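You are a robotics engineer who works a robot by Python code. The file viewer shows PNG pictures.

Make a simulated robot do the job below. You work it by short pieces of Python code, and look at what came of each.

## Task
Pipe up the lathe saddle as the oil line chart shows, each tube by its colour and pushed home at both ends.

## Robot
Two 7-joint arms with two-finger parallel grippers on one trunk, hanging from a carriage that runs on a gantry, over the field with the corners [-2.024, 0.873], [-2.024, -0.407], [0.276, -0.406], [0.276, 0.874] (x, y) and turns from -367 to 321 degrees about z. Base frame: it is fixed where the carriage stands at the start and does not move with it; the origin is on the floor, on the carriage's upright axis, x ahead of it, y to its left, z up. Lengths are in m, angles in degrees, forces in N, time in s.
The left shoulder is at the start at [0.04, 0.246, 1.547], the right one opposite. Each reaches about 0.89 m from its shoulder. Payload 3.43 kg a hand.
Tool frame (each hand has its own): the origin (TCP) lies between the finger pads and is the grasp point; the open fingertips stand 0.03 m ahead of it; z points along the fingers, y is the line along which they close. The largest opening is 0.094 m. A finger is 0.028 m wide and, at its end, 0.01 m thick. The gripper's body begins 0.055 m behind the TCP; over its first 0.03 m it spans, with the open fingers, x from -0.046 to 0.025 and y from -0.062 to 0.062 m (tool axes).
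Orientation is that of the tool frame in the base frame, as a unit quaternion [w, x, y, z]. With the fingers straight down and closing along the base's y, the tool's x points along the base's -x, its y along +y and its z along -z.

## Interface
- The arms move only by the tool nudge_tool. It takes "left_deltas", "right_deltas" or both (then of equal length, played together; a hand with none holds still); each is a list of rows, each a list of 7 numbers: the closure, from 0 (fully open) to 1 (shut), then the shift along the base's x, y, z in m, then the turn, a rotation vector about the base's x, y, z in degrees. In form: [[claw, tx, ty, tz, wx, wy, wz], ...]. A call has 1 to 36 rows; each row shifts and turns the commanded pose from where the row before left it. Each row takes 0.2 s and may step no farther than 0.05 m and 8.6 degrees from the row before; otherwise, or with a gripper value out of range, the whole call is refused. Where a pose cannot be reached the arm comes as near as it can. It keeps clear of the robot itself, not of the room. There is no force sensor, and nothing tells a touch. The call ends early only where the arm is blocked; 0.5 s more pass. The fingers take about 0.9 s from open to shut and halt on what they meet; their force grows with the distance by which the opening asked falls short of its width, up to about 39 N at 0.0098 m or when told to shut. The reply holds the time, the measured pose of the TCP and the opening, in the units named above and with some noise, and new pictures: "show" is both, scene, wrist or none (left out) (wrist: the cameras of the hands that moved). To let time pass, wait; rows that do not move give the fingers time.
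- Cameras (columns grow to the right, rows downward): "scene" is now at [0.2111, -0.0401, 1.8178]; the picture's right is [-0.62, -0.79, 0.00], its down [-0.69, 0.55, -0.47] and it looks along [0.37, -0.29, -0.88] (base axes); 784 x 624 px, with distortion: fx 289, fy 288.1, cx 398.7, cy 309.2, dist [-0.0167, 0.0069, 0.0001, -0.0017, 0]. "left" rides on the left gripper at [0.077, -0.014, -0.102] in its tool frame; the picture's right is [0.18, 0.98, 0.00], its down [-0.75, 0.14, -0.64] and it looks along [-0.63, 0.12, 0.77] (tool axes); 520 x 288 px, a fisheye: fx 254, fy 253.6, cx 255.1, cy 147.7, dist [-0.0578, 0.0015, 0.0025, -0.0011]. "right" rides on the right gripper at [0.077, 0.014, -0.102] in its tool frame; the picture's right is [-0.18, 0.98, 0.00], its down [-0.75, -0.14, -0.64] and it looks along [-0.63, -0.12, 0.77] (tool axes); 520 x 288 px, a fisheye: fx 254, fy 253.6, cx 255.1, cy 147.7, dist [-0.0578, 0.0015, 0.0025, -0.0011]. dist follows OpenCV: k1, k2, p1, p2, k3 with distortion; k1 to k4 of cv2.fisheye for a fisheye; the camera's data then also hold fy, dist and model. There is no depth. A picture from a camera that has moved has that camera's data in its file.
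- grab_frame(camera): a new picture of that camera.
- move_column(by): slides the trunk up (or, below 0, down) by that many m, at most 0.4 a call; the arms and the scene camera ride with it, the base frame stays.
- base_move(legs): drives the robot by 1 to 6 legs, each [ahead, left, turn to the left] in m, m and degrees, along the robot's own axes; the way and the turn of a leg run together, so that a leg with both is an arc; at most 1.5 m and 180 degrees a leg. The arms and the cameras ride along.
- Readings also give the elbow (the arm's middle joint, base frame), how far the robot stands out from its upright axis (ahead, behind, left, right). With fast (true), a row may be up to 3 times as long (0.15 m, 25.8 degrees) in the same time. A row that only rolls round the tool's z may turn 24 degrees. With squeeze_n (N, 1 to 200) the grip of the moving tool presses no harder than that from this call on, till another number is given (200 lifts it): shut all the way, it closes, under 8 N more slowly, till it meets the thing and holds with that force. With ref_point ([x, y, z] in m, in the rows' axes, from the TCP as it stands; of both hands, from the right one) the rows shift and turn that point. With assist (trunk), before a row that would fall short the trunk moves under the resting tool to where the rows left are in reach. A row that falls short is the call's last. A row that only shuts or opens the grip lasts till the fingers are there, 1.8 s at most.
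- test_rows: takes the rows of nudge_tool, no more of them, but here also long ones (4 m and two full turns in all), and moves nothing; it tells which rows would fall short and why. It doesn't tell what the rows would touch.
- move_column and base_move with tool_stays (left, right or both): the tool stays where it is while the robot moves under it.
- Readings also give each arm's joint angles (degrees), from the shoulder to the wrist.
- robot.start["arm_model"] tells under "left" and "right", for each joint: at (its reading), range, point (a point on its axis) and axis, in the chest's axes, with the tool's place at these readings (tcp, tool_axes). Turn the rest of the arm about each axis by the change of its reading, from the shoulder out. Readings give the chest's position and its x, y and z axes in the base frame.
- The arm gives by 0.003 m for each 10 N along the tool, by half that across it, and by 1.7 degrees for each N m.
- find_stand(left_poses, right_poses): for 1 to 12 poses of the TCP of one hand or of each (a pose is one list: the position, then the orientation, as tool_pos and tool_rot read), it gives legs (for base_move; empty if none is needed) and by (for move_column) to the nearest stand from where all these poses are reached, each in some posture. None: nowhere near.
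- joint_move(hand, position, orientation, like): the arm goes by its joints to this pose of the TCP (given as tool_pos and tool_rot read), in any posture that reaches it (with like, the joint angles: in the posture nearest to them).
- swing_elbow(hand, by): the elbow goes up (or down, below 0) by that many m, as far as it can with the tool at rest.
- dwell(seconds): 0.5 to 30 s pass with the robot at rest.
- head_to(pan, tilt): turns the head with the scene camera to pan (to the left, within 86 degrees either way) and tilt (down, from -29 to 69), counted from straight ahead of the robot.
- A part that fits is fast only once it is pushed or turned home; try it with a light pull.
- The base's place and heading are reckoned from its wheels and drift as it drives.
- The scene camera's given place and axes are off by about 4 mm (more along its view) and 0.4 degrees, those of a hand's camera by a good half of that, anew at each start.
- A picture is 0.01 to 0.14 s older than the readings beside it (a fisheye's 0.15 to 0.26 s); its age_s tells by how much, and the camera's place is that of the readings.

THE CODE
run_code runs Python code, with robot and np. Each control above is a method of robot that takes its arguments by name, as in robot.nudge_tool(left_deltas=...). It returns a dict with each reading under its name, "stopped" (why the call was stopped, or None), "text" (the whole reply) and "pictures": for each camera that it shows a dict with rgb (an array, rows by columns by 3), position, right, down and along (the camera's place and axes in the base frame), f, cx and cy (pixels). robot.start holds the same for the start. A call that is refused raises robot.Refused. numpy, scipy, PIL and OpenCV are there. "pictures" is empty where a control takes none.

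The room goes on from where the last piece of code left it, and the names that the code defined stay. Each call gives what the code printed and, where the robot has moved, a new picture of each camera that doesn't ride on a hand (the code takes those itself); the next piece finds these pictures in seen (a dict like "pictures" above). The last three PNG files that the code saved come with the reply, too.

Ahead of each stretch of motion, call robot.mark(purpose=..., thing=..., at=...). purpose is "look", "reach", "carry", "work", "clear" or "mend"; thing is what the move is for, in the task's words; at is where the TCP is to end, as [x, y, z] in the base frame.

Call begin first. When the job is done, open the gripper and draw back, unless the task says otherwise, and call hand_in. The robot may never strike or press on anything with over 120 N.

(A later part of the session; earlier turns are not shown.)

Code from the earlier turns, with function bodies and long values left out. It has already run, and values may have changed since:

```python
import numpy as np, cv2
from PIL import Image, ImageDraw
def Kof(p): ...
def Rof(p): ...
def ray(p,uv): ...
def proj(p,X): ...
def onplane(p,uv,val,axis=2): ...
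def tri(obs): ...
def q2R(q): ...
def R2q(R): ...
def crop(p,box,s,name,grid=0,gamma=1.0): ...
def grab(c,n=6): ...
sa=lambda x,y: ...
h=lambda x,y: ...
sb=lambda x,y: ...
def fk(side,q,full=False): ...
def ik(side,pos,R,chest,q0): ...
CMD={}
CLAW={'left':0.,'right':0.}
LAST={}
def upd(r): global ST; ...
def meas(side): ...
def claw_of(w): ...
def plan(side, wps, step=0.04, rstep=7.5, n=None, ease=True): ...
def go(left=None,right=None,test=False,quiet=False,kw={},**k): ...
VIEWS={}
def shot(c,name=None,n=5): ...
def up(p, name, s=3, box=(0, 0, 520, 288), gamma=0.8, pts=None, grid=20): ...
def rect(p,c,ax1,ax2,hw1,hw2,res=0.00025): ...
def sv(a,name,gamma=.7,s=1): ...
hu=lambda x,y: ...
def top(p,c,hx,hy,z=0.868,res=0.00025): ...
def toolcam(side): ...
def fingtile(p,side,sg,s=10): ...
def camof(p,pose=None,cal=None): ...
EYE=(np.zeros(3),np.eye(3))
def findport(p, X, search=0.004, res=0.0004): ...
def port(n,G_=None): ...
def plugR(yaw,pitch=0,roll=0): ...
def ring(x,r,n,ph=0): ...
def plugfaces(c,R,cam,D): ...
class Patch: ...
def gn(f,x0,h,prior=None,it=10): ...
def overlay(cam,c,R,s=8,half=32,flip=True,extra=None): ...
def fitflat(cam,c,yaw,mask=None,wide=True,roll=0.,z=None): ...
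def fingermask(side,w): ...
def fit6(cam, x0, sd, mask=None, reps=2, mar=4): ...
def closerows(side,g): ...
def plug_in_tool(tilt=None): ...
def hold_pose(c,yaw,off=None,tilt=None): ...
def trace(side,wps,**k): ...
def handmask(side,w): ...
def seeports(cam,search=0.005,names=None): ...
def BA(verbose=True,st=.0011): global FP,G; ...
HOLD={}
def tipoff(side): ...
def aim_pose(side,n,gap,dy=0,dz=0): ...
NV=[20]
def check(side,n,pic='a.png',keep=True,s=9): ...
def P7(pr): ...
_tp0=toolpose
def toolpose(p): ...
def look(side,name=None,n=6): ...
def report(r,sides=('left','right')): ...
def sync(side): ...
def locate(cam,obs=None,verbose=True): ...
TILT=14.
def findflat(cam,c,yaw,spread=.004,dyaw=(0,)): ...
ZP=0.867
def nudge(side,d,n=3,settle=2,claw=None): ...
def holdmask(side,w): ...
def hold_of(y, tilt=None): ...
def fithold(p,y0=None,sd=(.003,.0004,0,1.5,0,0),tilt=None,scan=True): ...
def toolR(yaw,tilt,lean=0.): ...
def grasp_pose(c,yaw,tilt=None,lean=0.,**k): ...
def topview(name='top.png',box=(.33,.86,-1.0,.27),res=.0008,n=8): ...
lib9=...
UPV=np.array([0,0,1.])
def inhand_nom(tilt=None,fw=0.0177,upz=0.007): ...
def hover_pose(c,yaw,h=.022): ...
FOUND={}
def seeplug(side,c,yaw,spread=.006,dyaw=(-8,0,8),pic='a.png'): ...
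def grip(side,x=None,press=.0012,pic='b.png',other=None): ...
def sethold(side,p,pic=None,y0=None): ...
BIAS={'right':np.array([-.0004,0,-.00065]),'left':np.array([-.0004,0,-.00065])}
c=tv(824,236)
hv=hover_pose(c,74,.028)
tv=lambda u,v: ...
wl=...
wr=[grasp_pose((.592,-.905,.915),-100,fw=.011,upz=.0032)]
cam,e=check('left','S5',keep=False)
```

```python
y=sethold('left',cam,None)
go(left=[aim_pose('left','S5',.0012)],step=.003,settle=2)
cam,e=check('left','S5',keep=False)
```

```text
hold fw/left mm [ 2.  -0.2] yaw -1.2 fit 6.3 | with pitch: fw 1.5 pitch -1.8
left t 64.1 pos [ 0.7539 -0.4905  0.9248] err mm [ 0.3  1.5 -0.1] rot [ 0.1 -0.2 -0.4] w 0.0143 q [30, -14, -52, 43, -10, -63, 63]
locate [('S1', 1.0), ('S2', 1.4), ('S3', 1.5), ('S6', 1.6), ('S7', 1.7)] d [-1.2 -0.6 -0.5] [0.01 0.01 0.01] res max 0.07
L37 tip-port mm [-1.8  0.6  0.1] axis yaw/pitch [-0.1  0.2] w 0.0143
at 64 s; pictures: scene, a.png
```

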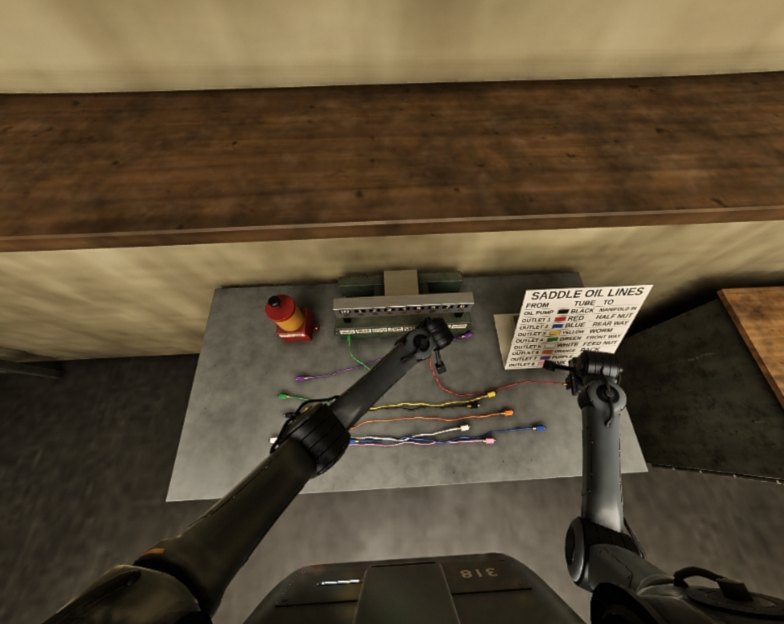

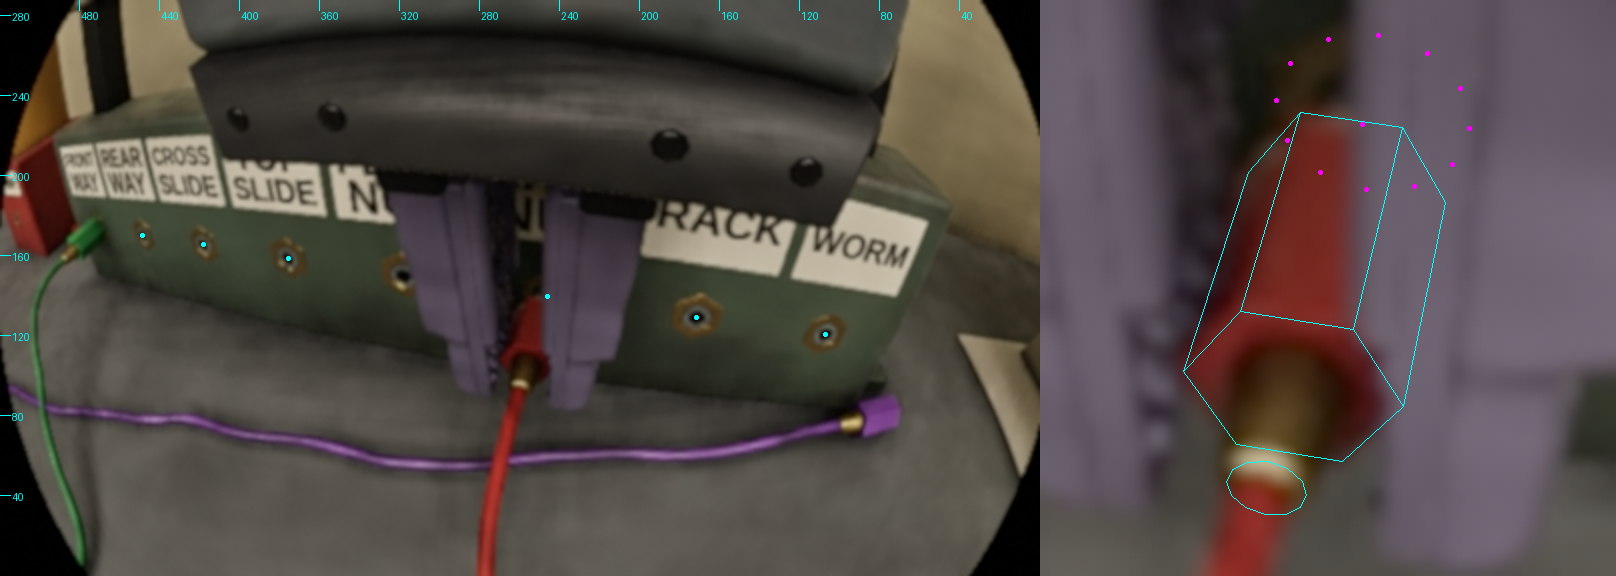

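```python
robot.mark(purpose='work',thing='red tube into HALF NUT',at=list(map(float,aim_pose('left','S5',-.008)[0])))
def enter(side,n,e,depth=.0045):
    # from the measured tip error e: line up, then feed in along the hole
    d1=np.array([max(-e[0]-.0006,0),-e[1],-e[2]]);d2=np.array([depth-e[0]-d1[0],0,.0003])
    rows=[[1.,*map(float,d1),0,0,0]]+[[1.,*map(float,d2/3),0,0,0]]*3+[[1.,0,0,0,0,0,0]]*2
    r=robot.nudge_tool(**{side+'_deltas':rows});upd(r)
    if r['stopped'] or 'out of reach' in r['text']: print(r['text'])
    DEP[side]=depth
DEP={}
enter('left','S5',e)
cam,e=check('left','S5',keep=False);print(fithold(cam,y,sd=(.003,.0004,0,1.5,4,0),scan=False))
```

```text
locate [('S1', 1.1), ('S2', 1.4), ('S3', 1.4), ('S6', 1.6), ('S7', 1.6)] d [-0.4 -1.2 -0.9] [ 0.04  0.01 -0.04] res max 0.11
L38 tip-port mm [ 2.6 -0.1  0.5] axis yaw/pitch [-0. -0.] w 0.0143
(array([ 0.0018,  0.0002,  0.    ,  0.4028, -0.5634,  0.    ]), 6.471845377953749)
at 65 s; pictures: scene, a.png
```

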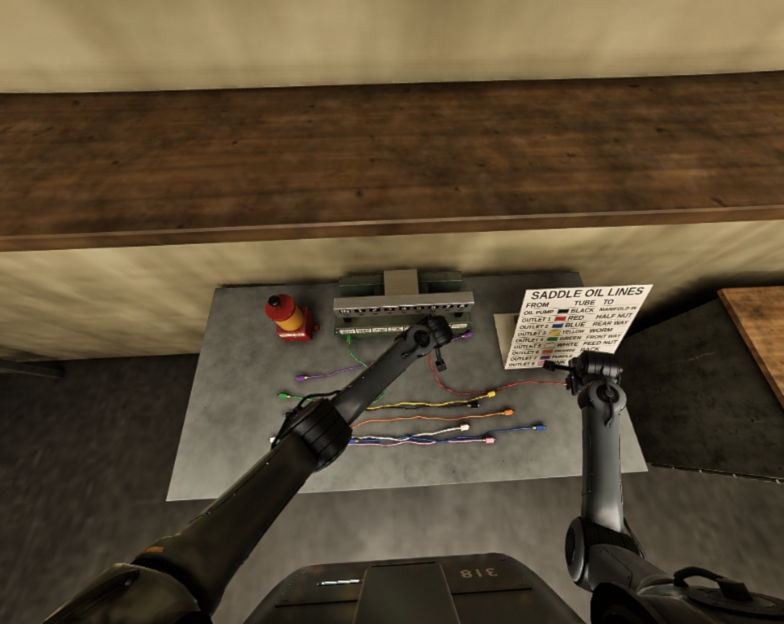

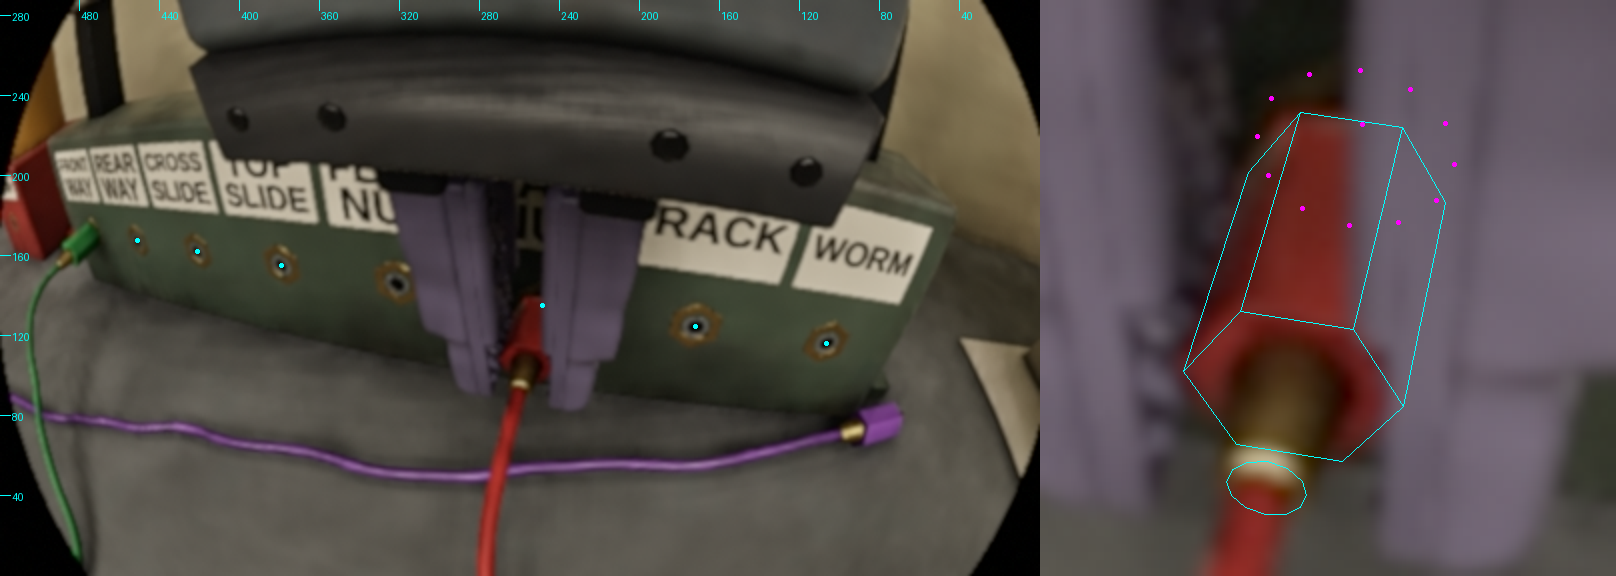

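```python
def feed(side,n,depth,pic=None,nrows=2):
    d=depth-DEP[side];nudge(side,np.array([d,0,d*.15]),n=nrows,settle=1);DEP[side]=depth
    return check(side,n,pic=pic,keep=False)
cam,e=feed('left','S5',.009)
assert e[0]>.005 and abs(e[2])<.0015
cam,e=feed('left','S5',.0135);home=e[0]
assert e[0]>.007
cam,e=feed('left','S5',.003,'a.png',3);print(fithold(cam,y,sd=(.003,.0004,0,1.5,4,0),scan=False))
```

```text
locate [('S1', 1.0), ('S2', 1.2), ('S3', 1.6), ('S6', 1.7), ('S7', 1.7)] d [ 0.2 -1.3 -0.8] [ 0.01  0.   -0.05] res max 0.09
L39 tip-port mm [ 3.8 -0.1  0.5] axis yaw/pitch [-0.  -0.5] w 0.0143
Traceback (most recent call last):
  File "code59", line 6, in <module>
    assert e[0]>.005 and abs(e[2])<.0015
           ^^^^^^^^^^^^^^^^^^^^^^^^^^^^^
AssertionError
at 66 s; pictures: scene
```

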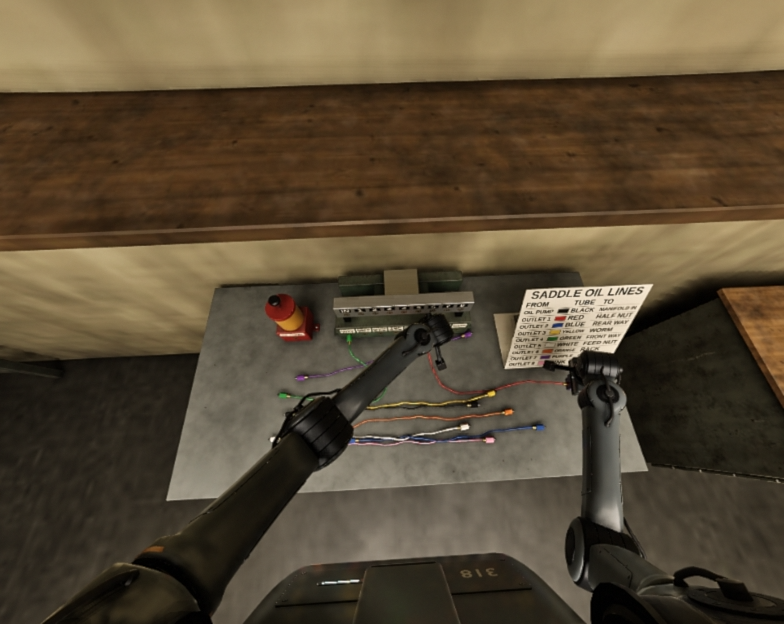

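```python
cam,e=check('left','S5',keep=False);print(fithold(cam,y,sd=(.003,.0004,0,1.5,4,0),scan=False),cam['age_s'],LAST['left_tool_pos'])
for v in('L37','L38','L39'): print(v,VIEWS[v]['tool'][0],_tp0(VIEWS[v])[0],VIEWS[v]['tp'][0])
```

```text
locate [('S1', 1.0), ('S2', 1.2), ('S3', 1.6), ('S6', 1.7), ('S7', 1.7)] d [ 0.2 -1.3 -0.8] [ 0.01  0.   -0.05] res max 0.09
L40 tip-port mm [ 3.8 -0.1  0.5] axis yaw/pitch [-0.  -0.5] w 0.0143
(array([ 0.0019, -0.0001,  0.    , -0.6831, -0.0904,  0.    ]), 5.883658215884905) 0.192 [0.7574, -0.491, 0.9266]
L37 [ 0.7529 -0.4908  0.9248] [ 0.7531 -0.4911  0.9254] [ 0.7529 -0.4914  0.925 ]
L38 [ 0.7563 -0.491   0.9262] [ 0.7568 -0.4912  0.9263] [ 0.7574 -0.4921  0.9254]
L39 [ 0.7574 -0.491   0.9266] [ 0.7577 -0.4912  0.9265] [ 0.7588 -0.4922  0.9257]
at 66 s; pictures: a.png
```

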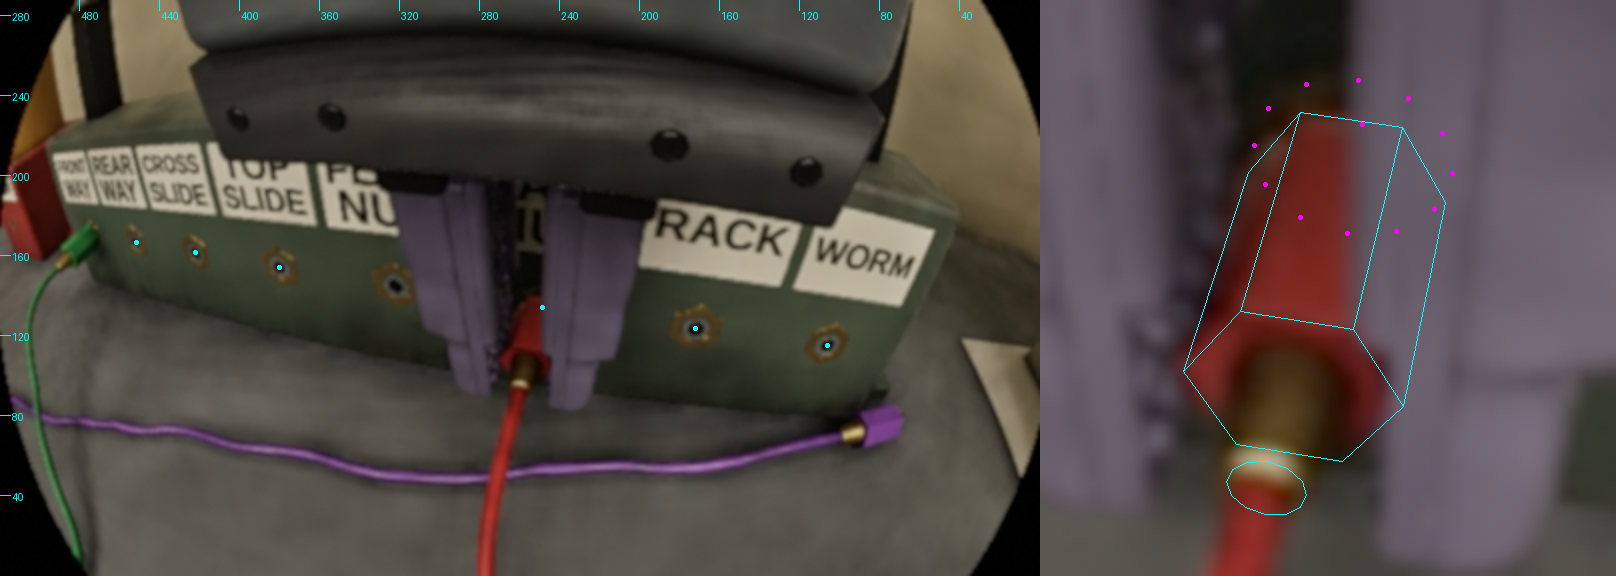

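```python
cam,e=feed('left','S5',.0135,'a.png');print(fithold(cam,y,sd=(.003,.0004,0,1.5,4,0),scan=False))
```

```text
locate [('S1', 1.1), ('S2', 1.4), ('S3', 1.5), ('S6', 1.6), ('S7', 1.6)] d [-0.9 -1.5 -0.5] [ 0.01  0.01 -0.03] res max 0.05
L41 tip-port mm [ 7.2 -0.2  0.4] axis yaw/pitch [ 0.  -0.8] w 0.0143
(array([ 0.002 , -0.0002,  0.    , -0.8296,  0.2744,  0.    ]), 5.6949588492803835)
at 67 s; pictures: scene, a.png
```

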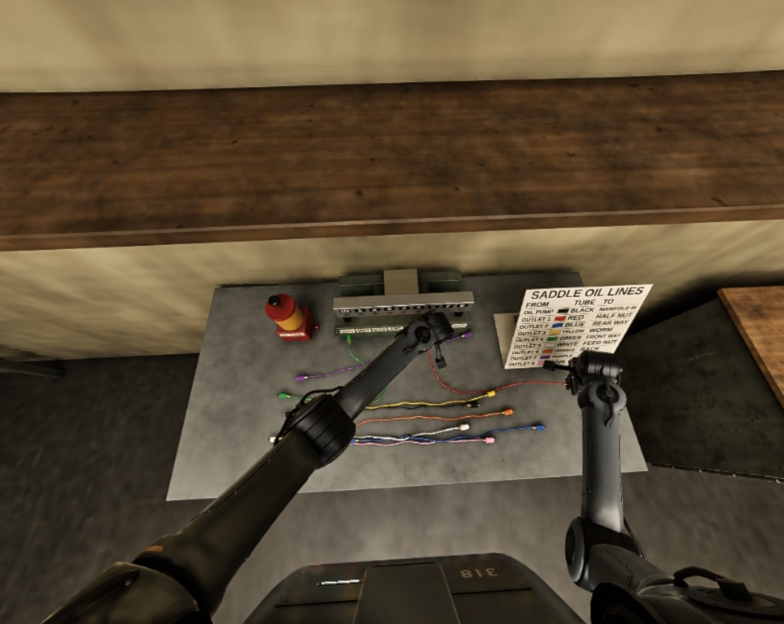

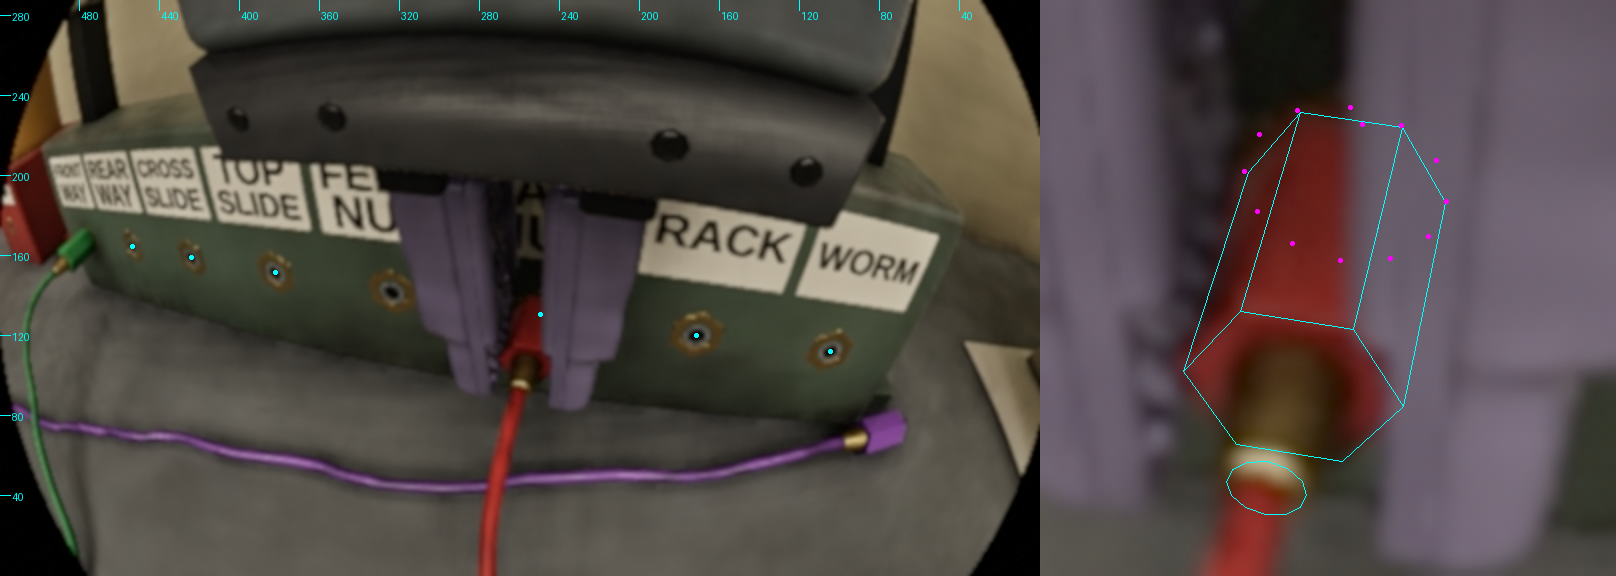

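```python
cam,e=feed('left','S5',.0165,None,1);home=e[0]
cam,e=feed('left','S5',.002,'a.png',3);print(fithold(cam,y,sd=(.003,.0004,0,1.5,4,0),scan=False))
```

```text
locate [('S1', 1.0), ('S2', 1.5), ('S3', 1.4), ('S6', 1.7), ('S7', 1.7)] d [-0.3 -1.4 -0.5] [-0.03  0.    0.02] res max 0.07
L42 tip-port mm [ 8.1 -0.1  0.4] axis yaw/pitch [-0.1 -0.9] w 0.0143
locate [('S1', 1.2), ('S2', 1.4), ('S3', 1.7), ('S6', 1.7), ('S7', 1.7)] d [-0.1 -1.6 -1.8] [-0.    0.01 -0.1 ] res max 0.1
L43 tip-port mm [ 7.5 -0.2  0.4] axis yaw/pitch [-0.   0.4] w 0.0143
(array([ 0.002 , -0.0002,  0.    , -0.8793,  0.2513,  0.    ]), 5.813234973722506)
at 69 s; pictures: scene, a.png
```

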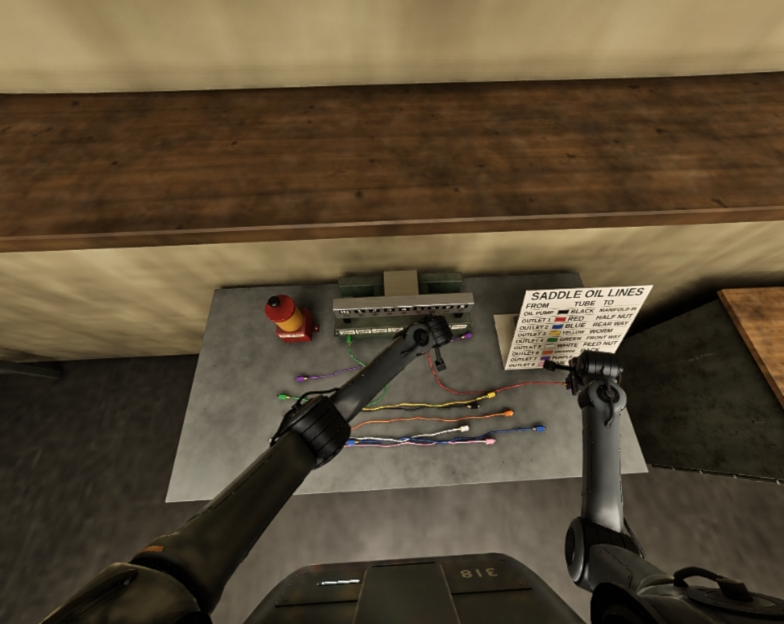

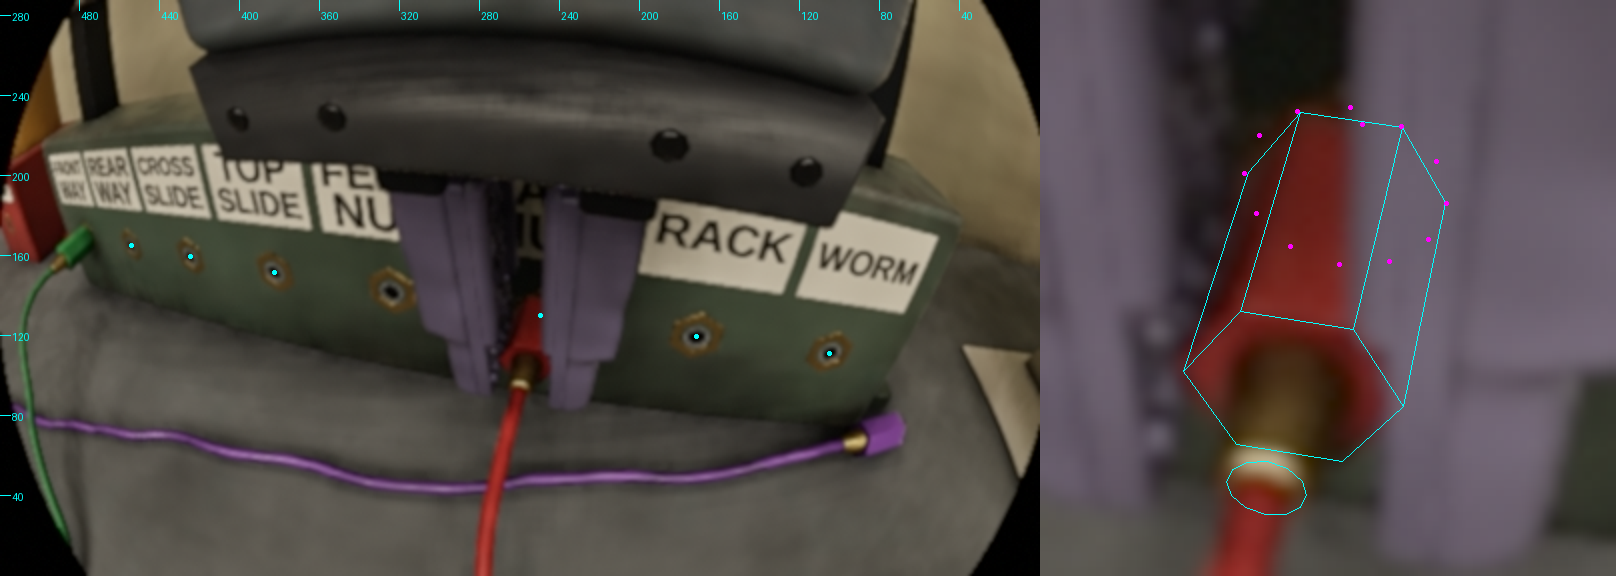

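```python
d=.0085-DEP['left'];nudge('left',np.array([d,0,d*.15]),n=2,settle=2);DEP['left']=.0085
cam,e=check('left','S5',pic=None,keep=False)
for v in('L41','L42','L43','L44'):
    p=VIEWS[v];c=camof(p,p['tp']);yy,_=fithold(p,y,sd=(.003,.0004,0,1.5,0,0),scan=False);t,R=p['tp'];print(v,np.round((t+R@hold_of(yy)[0]-port('S5'))*1000,2))
for v in('R31','R32','R33','R34'):
    p=VIEWS[v];yy,_=fithold(p,None);t,R=p['tp'];print(v,np.round((t+R@hold_of(yy)[0]-port('S0'))*1000,2))
```

```text
locate [('S1', 1.2), ('S2', 1.4), ('S3', 1.6), ('S6', 1.7), ('S7', 1.6)] d [-0.5 -1.3 -1. ] [-0.03  0.01  0.  ] res max 0.03
L44 tip-port mm [ 7.  -0.1  0.4] axis yaw/pitch [-0.  -0.2] w 0.0143
L41 [-11.5   -0.18   1.28]
L42 [-10.58  -0.19   1.3 ]
L43 [-11.16  -0.31   0.94]
L44 [-11.69  -0.19   1.14]
R31 [-11.27  -0.19   0.7 ]
R32 [-10.61  -0.16   0.83]
R33 [-10.58  -0.3    0.71]
R34 [-10.77  -0.09   0.55]
at 70 s; pictures: scene
```

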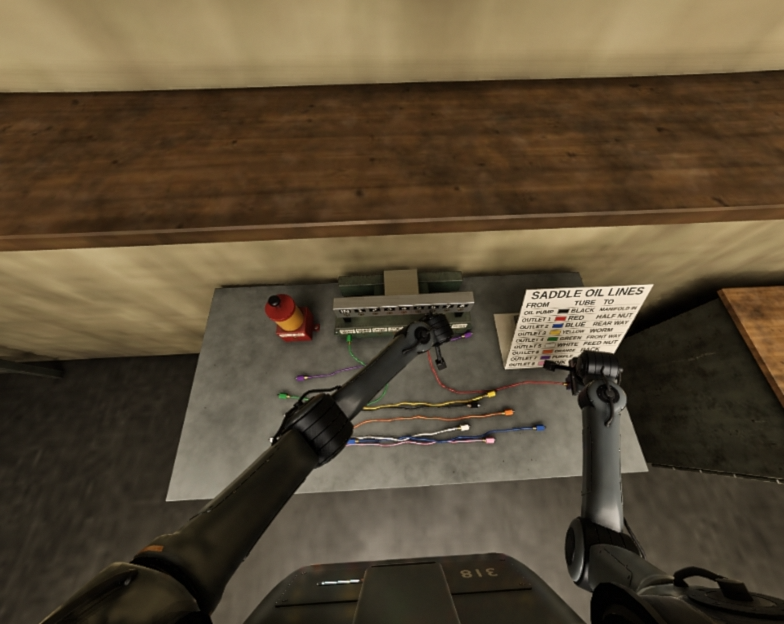

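```python
def feed(side,n,depth,pic=None,nrows=2,kz=.1):
    d=depth-DEP[side];nudge(side,np.array([d,0,d*kz]),n=nrows,settle=2);DEP[side]=depth
    return check(side,n,pic=pic,keep=False)
cam,e=feed('left','S5',.0165)
cam,e=feed('left','S5',.020,'a.png',1);print(fithold(cam,y,sd=(.003,.0004,0,1.5,4,0),scan=False))
```

```text
locate [('S1', 0.8), ('S2', 1.5), ('S3', 1.5), ('S6', 1.7), ('S7', 1.7)] d [-0.2 -1.8 -1.1] [ 0.01  0.   -0.02] res max 0.05
L45 tip-port mm [ 8.2 -0.2  0.3] axis yaw/pitch [-0.1 -0.9] w 0.0143
locate [('S1', 1.0), ('S2', 1.2), ('S3', 1.5), ('S6', 1.6), ('S7', 1.7)] d [-0.  -1.1 -0.1] [-0.02  0.   -0.04] res max 0.13
L46 tip-port mm [ 8.8 -0.2 -0.6] axis yaw/pitch [-0.1 -1.4] w 0.0143
(array([ 0.0021,  0.0002,  0.    , -0.2216,  4.2326,  0.    ]), 5.931026035925118)
at 71 s; pictures: scene, a.png
```

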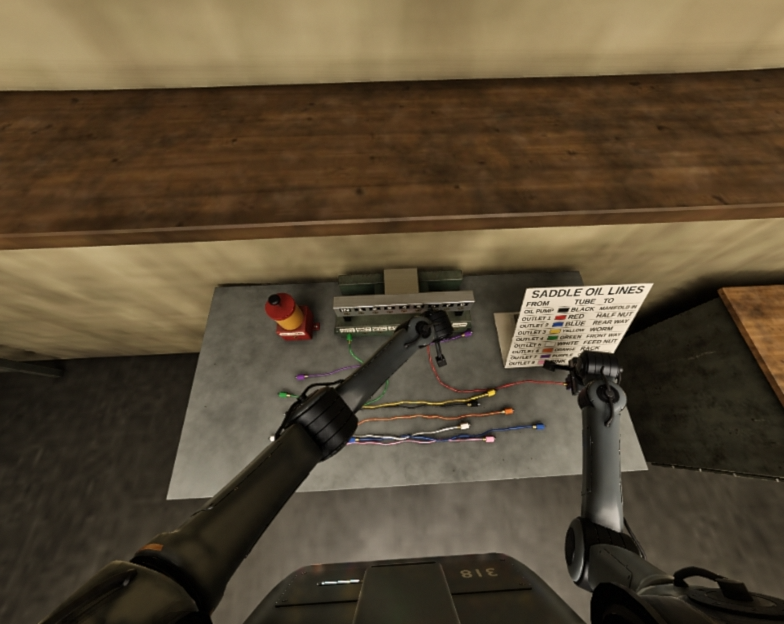

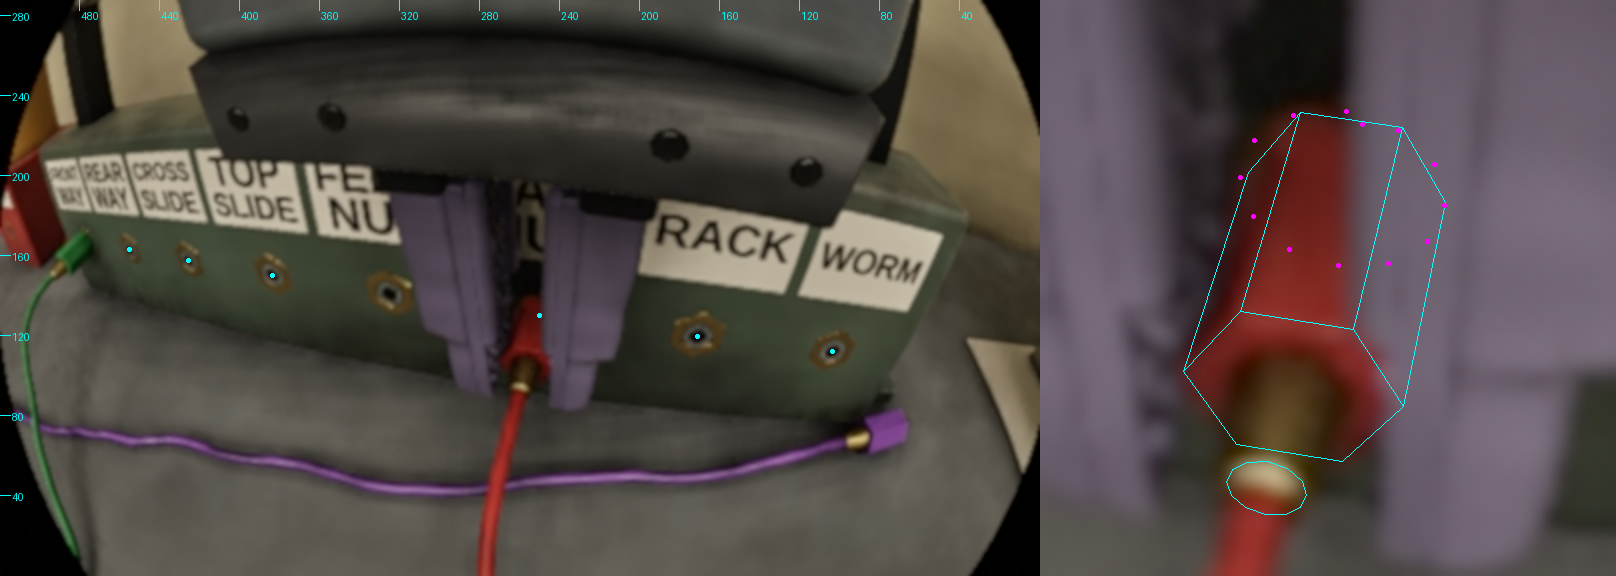

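```python
cam,e=feed('left','S5',.006,'a.png',3,kz=.09)
for v in('L45','L46','L47'):
    p=VIEWS[v];yy,_=fithold(p,y,sd=(.003,.0004,0,1.5,4,0),scan=False);t,R=p['tp'];c_,R_=hold_of(yy);print(v,np.round((t+R@(c_+R_@[.011,0,0])-port('S5'))*1000,2),np.round(yy[4],1))
```

```text
locate [('S1', 1.1), ('S2', 1.3), ('S3', 1.5), ('S6', 1.6), ('S7', 1.6)] d [ 0.   0.  -0.3] [ 0.07  0.   -0.04] res max 0.09
L47 tip-port mm [ 8.7 -0.1 -0.3] axis yaw/pitch [-0.1 -0.2] w 0.0143
L45 [ 0.43 -0.24  1.09] 0.2
L46 [ 1.28 -0.06  1.07] 4.2
L47 [1.   0.37 1.15] 4.3
at 72 s; pictures: scene, a.png
```

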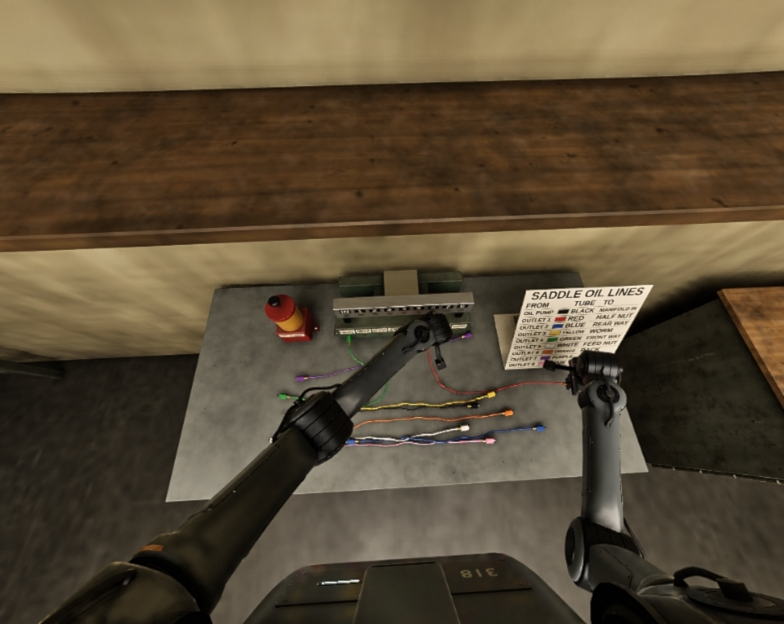

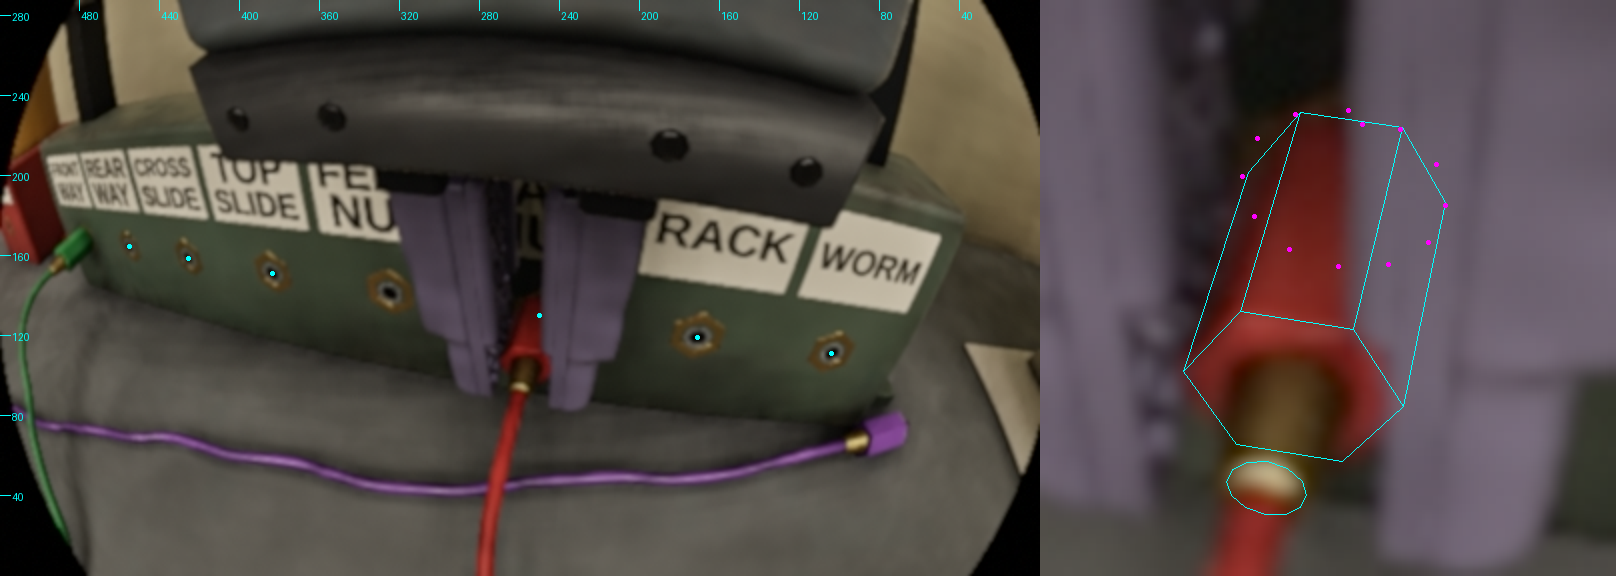

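```python
def seated(p,n,x0=-.012,roll=0,mask=None):
    c=camof(p,p['tp']);best=None
    for d in(-.0015,0,.0015):
        x,e=fit6(c,np.r_[port(n)+[x0+d,0,0],0,0,roll],[.003,.0003,.0003,2,2,5],mask,mar=3)
        if best is None or e<best[1]: best=(x,e)
    return c,best[0],best[1]
tl=[]
for v in('L36','L38','L41','L47'):
    c,x_,e_=seated(VIEWS[v],'S0');print(v,np.round((x_[:3]-port('S0'))*1000,2),np.round(x_[3:],1),round(e_,2));tl.append(overlay(c,x_[:3],plugR(*x_[3:]),s=10,half=18))
big=shot('left',None,30);big['tp']=VIEWS['L47']['tp']
Image.fromarray(np.hstack(tl[:2]+[np.array(up(big,None,s=10,box=(445,145,500,181),grid=10,gamma=.55))])).save('a.png')
```

```text
L36 [-12.26  -0.06  -0.3 ] [ 2.5 -0.   0. ] 1.7
L38 [-12.04   0.16  -0.05] [1.6 0.2 2.7] 2.07
L41 [-12.02   0.02   0.03] [-1.2  1.2  5. ] 1.56
L47 [-12.57   0.07   0.18] [2.9 0.  4.2] 1.76
at 72 s; pictures: a.png
```

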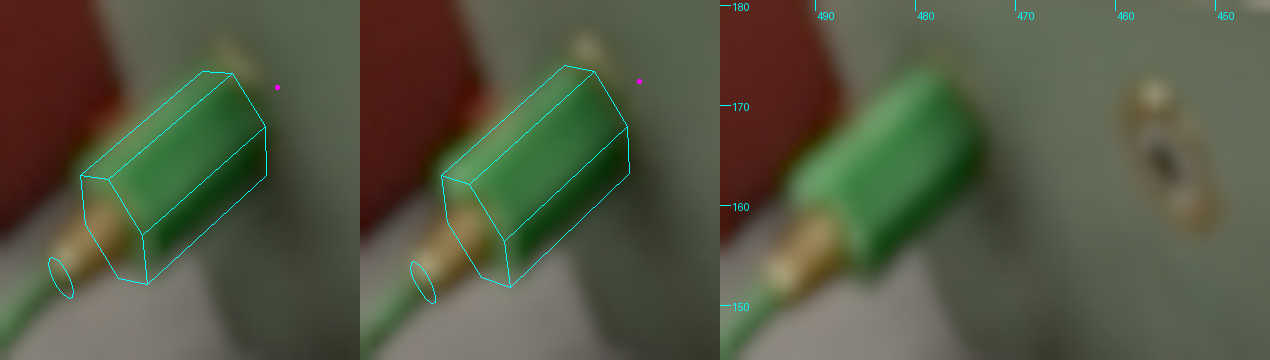

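```python
cam,e=feed('left','S5',.002,None,1,kz=.1)
r=robot.dwell(seconds=.5);upd(r);cam,e=check('left','S5',pic=None,keep=False)
for v in('L47','L48','L49'):
    p=VIEWS[v];yy,_=fithold(p,y,sd=(.003,.0004,0,1.5,4,0),scan=False);t,R=p['tp'];c_,R_=hold_of(yy);print(v,np.round((t+R@(c_+R_@[.011,0,0])-port('S5'))*1000,2),np.round(yy[4],1),p['tool'][0])
```

```text
locate [('S1', 1.1), ('S2', 1.2), ('S3', 1.6), ('S6', 1.7), ('S7', 1.6)] d [ 0.8 -1.1 -0.4] [ 0.01 -0.   -0.05] res max 0.13
L48 tip-port mm [ 7.2 -0.2 -0.4] axis yaw/pitch [-0.   0.3] w 0.0143
locate [('S1', 1.3), ('S2', 1.1), ('S3', 1.6), ('S6', 1.6), ('S7', 1.6)] d [ 0.3 -1.1 -0.4] [-0.    0.   -0.08] res max 0.15
L49 tip-port mm [ 6.7 -0.2 -0.4] axis yaw/pitch [-0.   0.3] w 0.0143
L47 [1.   0.37 1.15] 4.3 [ 0.7624 -0.4928  0.9255]
L48 [-0.09  0.09  1.22] 5.0 [ 0.7593 -0.492   0.9245]
L49 [0.03 0.05 1.64] 7.4 [ 0.7593 -0.492   0.9245]
at 74 s; pictures: scene
```

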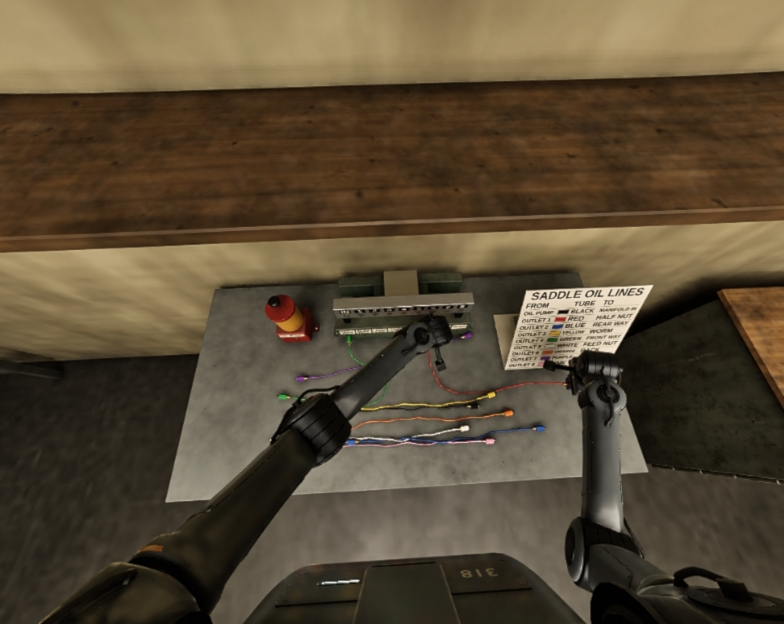

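```python
def state(side,n,y0=None):
    p=VIEWS[side[0].upper()+str(NV[0])];yy,_=fithold(p,y0,sd=(.003,.0004,0,1.5,4,0),scan=y0 is None);t,R=p['tp'];c_,R_=hold_of(yy)
    print('   front of body',np.round((t+R@(c_+R_@[.011,0,0])-port(n))*1000,2),'in-hand fw',round(yy[0]*1000,1),'pitch',round(yy[4],1),'reading',p['tool'][0])
print(LAST['stands out'])
nudge('left',np.array([.0125,0,.003]),n=3,settle=3);DEP['left']=.0145
cam,e=check('left','S5',pic=None,keep=False);state('left','S5',y)
nudge('left',np.array([.003,0,.0015]),n=1,settle=3);DEP['left']=.0175
cam,e=check('left','S5',keep=False);state('left','S5',y)
```

```text
[0.529, 0.094, 0.316, 0.545]
locate [('S1', 1.0), ('S2', 1.4), ('S3', 1.6), ('S6', 1.6), ('S7', 1.6)] d [-0.1 -0.9 -0.6] [ 0.    0.   -0.01] res max 0.08
L50 tip-port mm [ 8.1 -0.2 -0.5] axis yaw/pitch [-0.1 -1. ] w 0.0143
   front of body [0.52 0.26 1.1 ] in-hand fw 2.0 pitch 4.0 reading [ 0.7617 -0.4907  0.9258]
locate [('S1', 1.2), ('S2', 1.5), ('S3', 1.5), ('S6', 1.7), ('S7', 1.7)] d [-0.1 -0.3 -0.3] [ 0.04  0.   -0.  ] res max 0.06
L51 tip-port mm [ 8.7 -0.1 -0.4] axis yaw/pitch [-0.2 -1.4] w 0.0143
   front of body [1.21 0.03 1.16] in-hand fw 2.1 pitch 3.9 reading [ 0.7632 -0.4922  0.9256]
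at 76 s; pictures: scene, a.png
```

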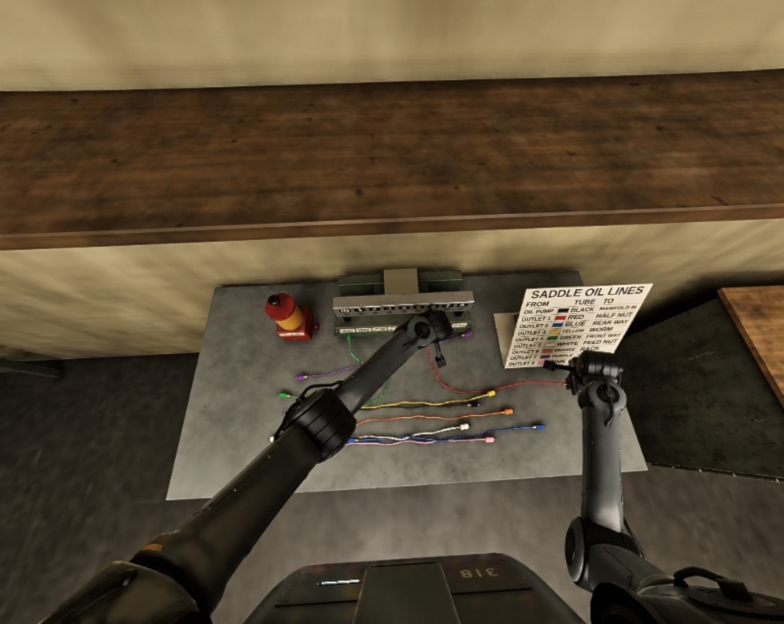

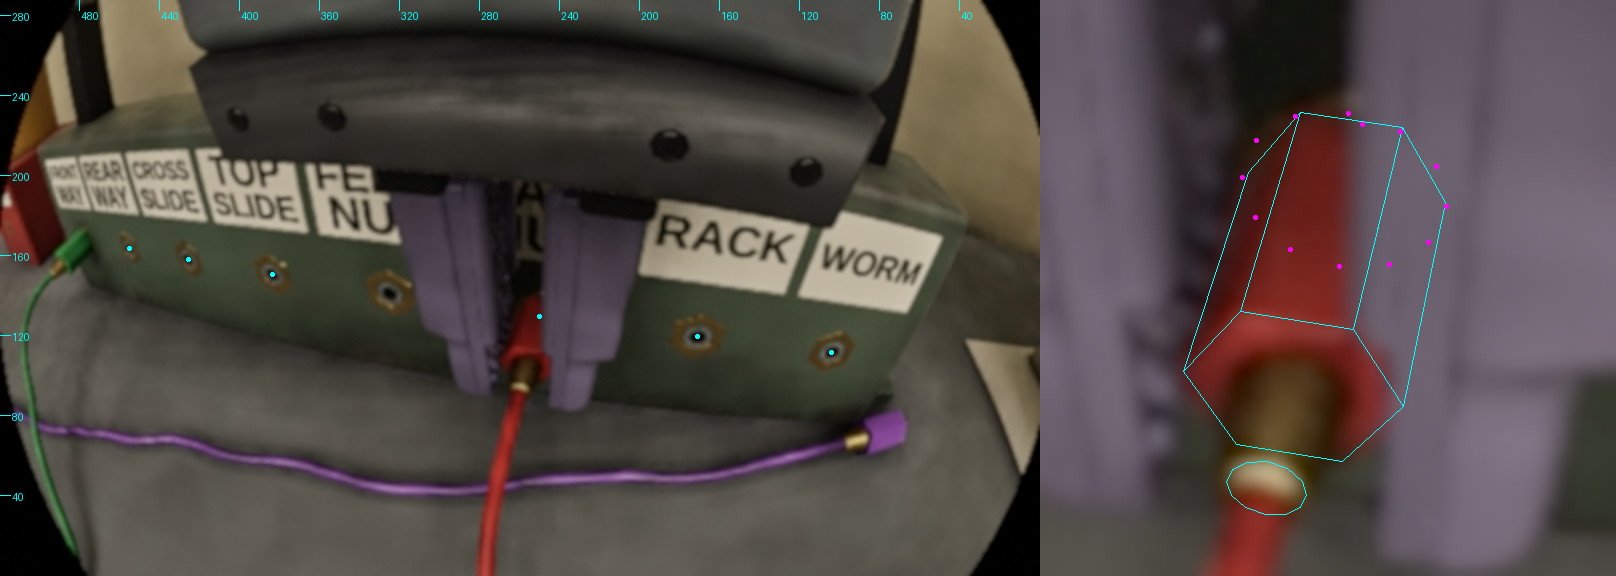

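```python
nudge('left',np.array([.003,0,.0018]),n=1,settle=3);DEP['left']=.0205
cam,e=check('left','S5',pic=None,keep=False);state('left','S5',y)
```

```text
locate [('S1', 1.0), ('S2', 1.4), ('S3', 1.5), ('S6', 1.6), ('S7', 1.6)] d [-0.2  0.2 -1. ] [ 0.03  0.   -0.06] res max 0.09
L52 tip-port mm [ 8.8 -0.1 -0.5] axis yaw/pitch [-0.2 -1.7] w 0.0143
   front of body [ 1.2  -0.11  1.08] in-hand fw 2.0 pitch 3.6 reading [ 0.7634 -0.4922  0.9258]
at 77 s; pictures: scene
```

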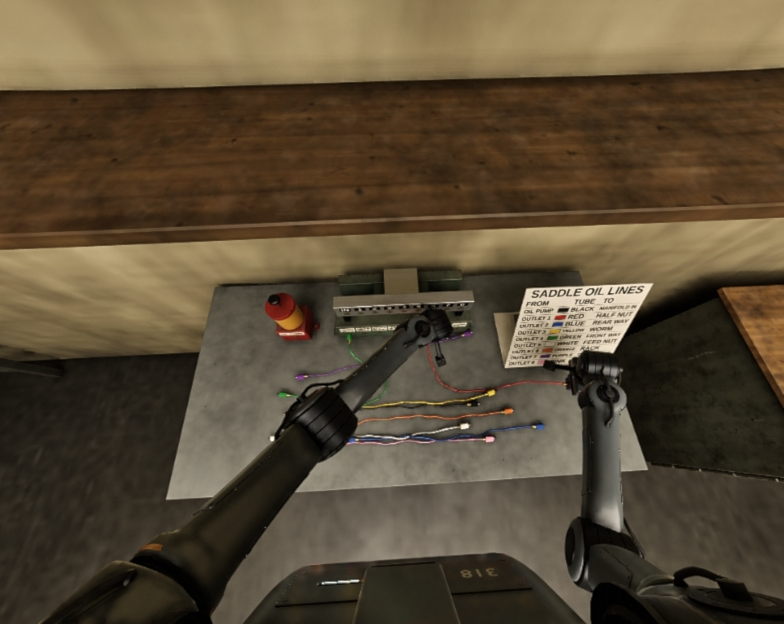

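```python
robot.mark(purpose='mend',thing='red plug, tipped in the fingers',at=list(map(float,CMD['left'][0])))
nudge('left',np.array([-.0113,0,-.0062]),n=2,settle=1);DEP['left']=.0092
r=robot.nudge_tool(left_deltas=[[claw_of(.024),0,0,0,0,0,0]]*3);upd(r);CLAW['left']=claw_of(.024)
cam,e=check('left','S5',pic=None,keep=False)
m=handmask('left',cam['w']);x_,e_=fit6(cam,np.r_[port('S5')+[-.011,0,0],0,0,0],[.003,.0005,.0003,2,5,4],m,reps=3);print(np.round((x_[:3]-port('S5'))*1000,2),np.round(x_[3:],1),e_)
Image.fromarray(np.hstack([np.array(up(cam,None,s=2,grid=40)),overlay(cam,x_[:3],plugR(*x_[3:]),s=8,half=36,extra=port('S5')+ring(0,.008,12))])).save('a.png')
```

```text
locate [('S1', 1.1), ('S2', 1.3), ('S3', 1.6), ('S7', 1.5)] d [-0.4 -0.3  0.4] [-0.01  0.    0.01] res max 0.06
L53 tip-port mm [ 9.8 -0.2  0.9] axis yaw/pitch [-0.1  0.2] w 0.0242
[-10.93  -0.13   0.13] [-0.8  0.3  1.1] 3.999232221724047
at 79 s; pictures: scene, a.png
```

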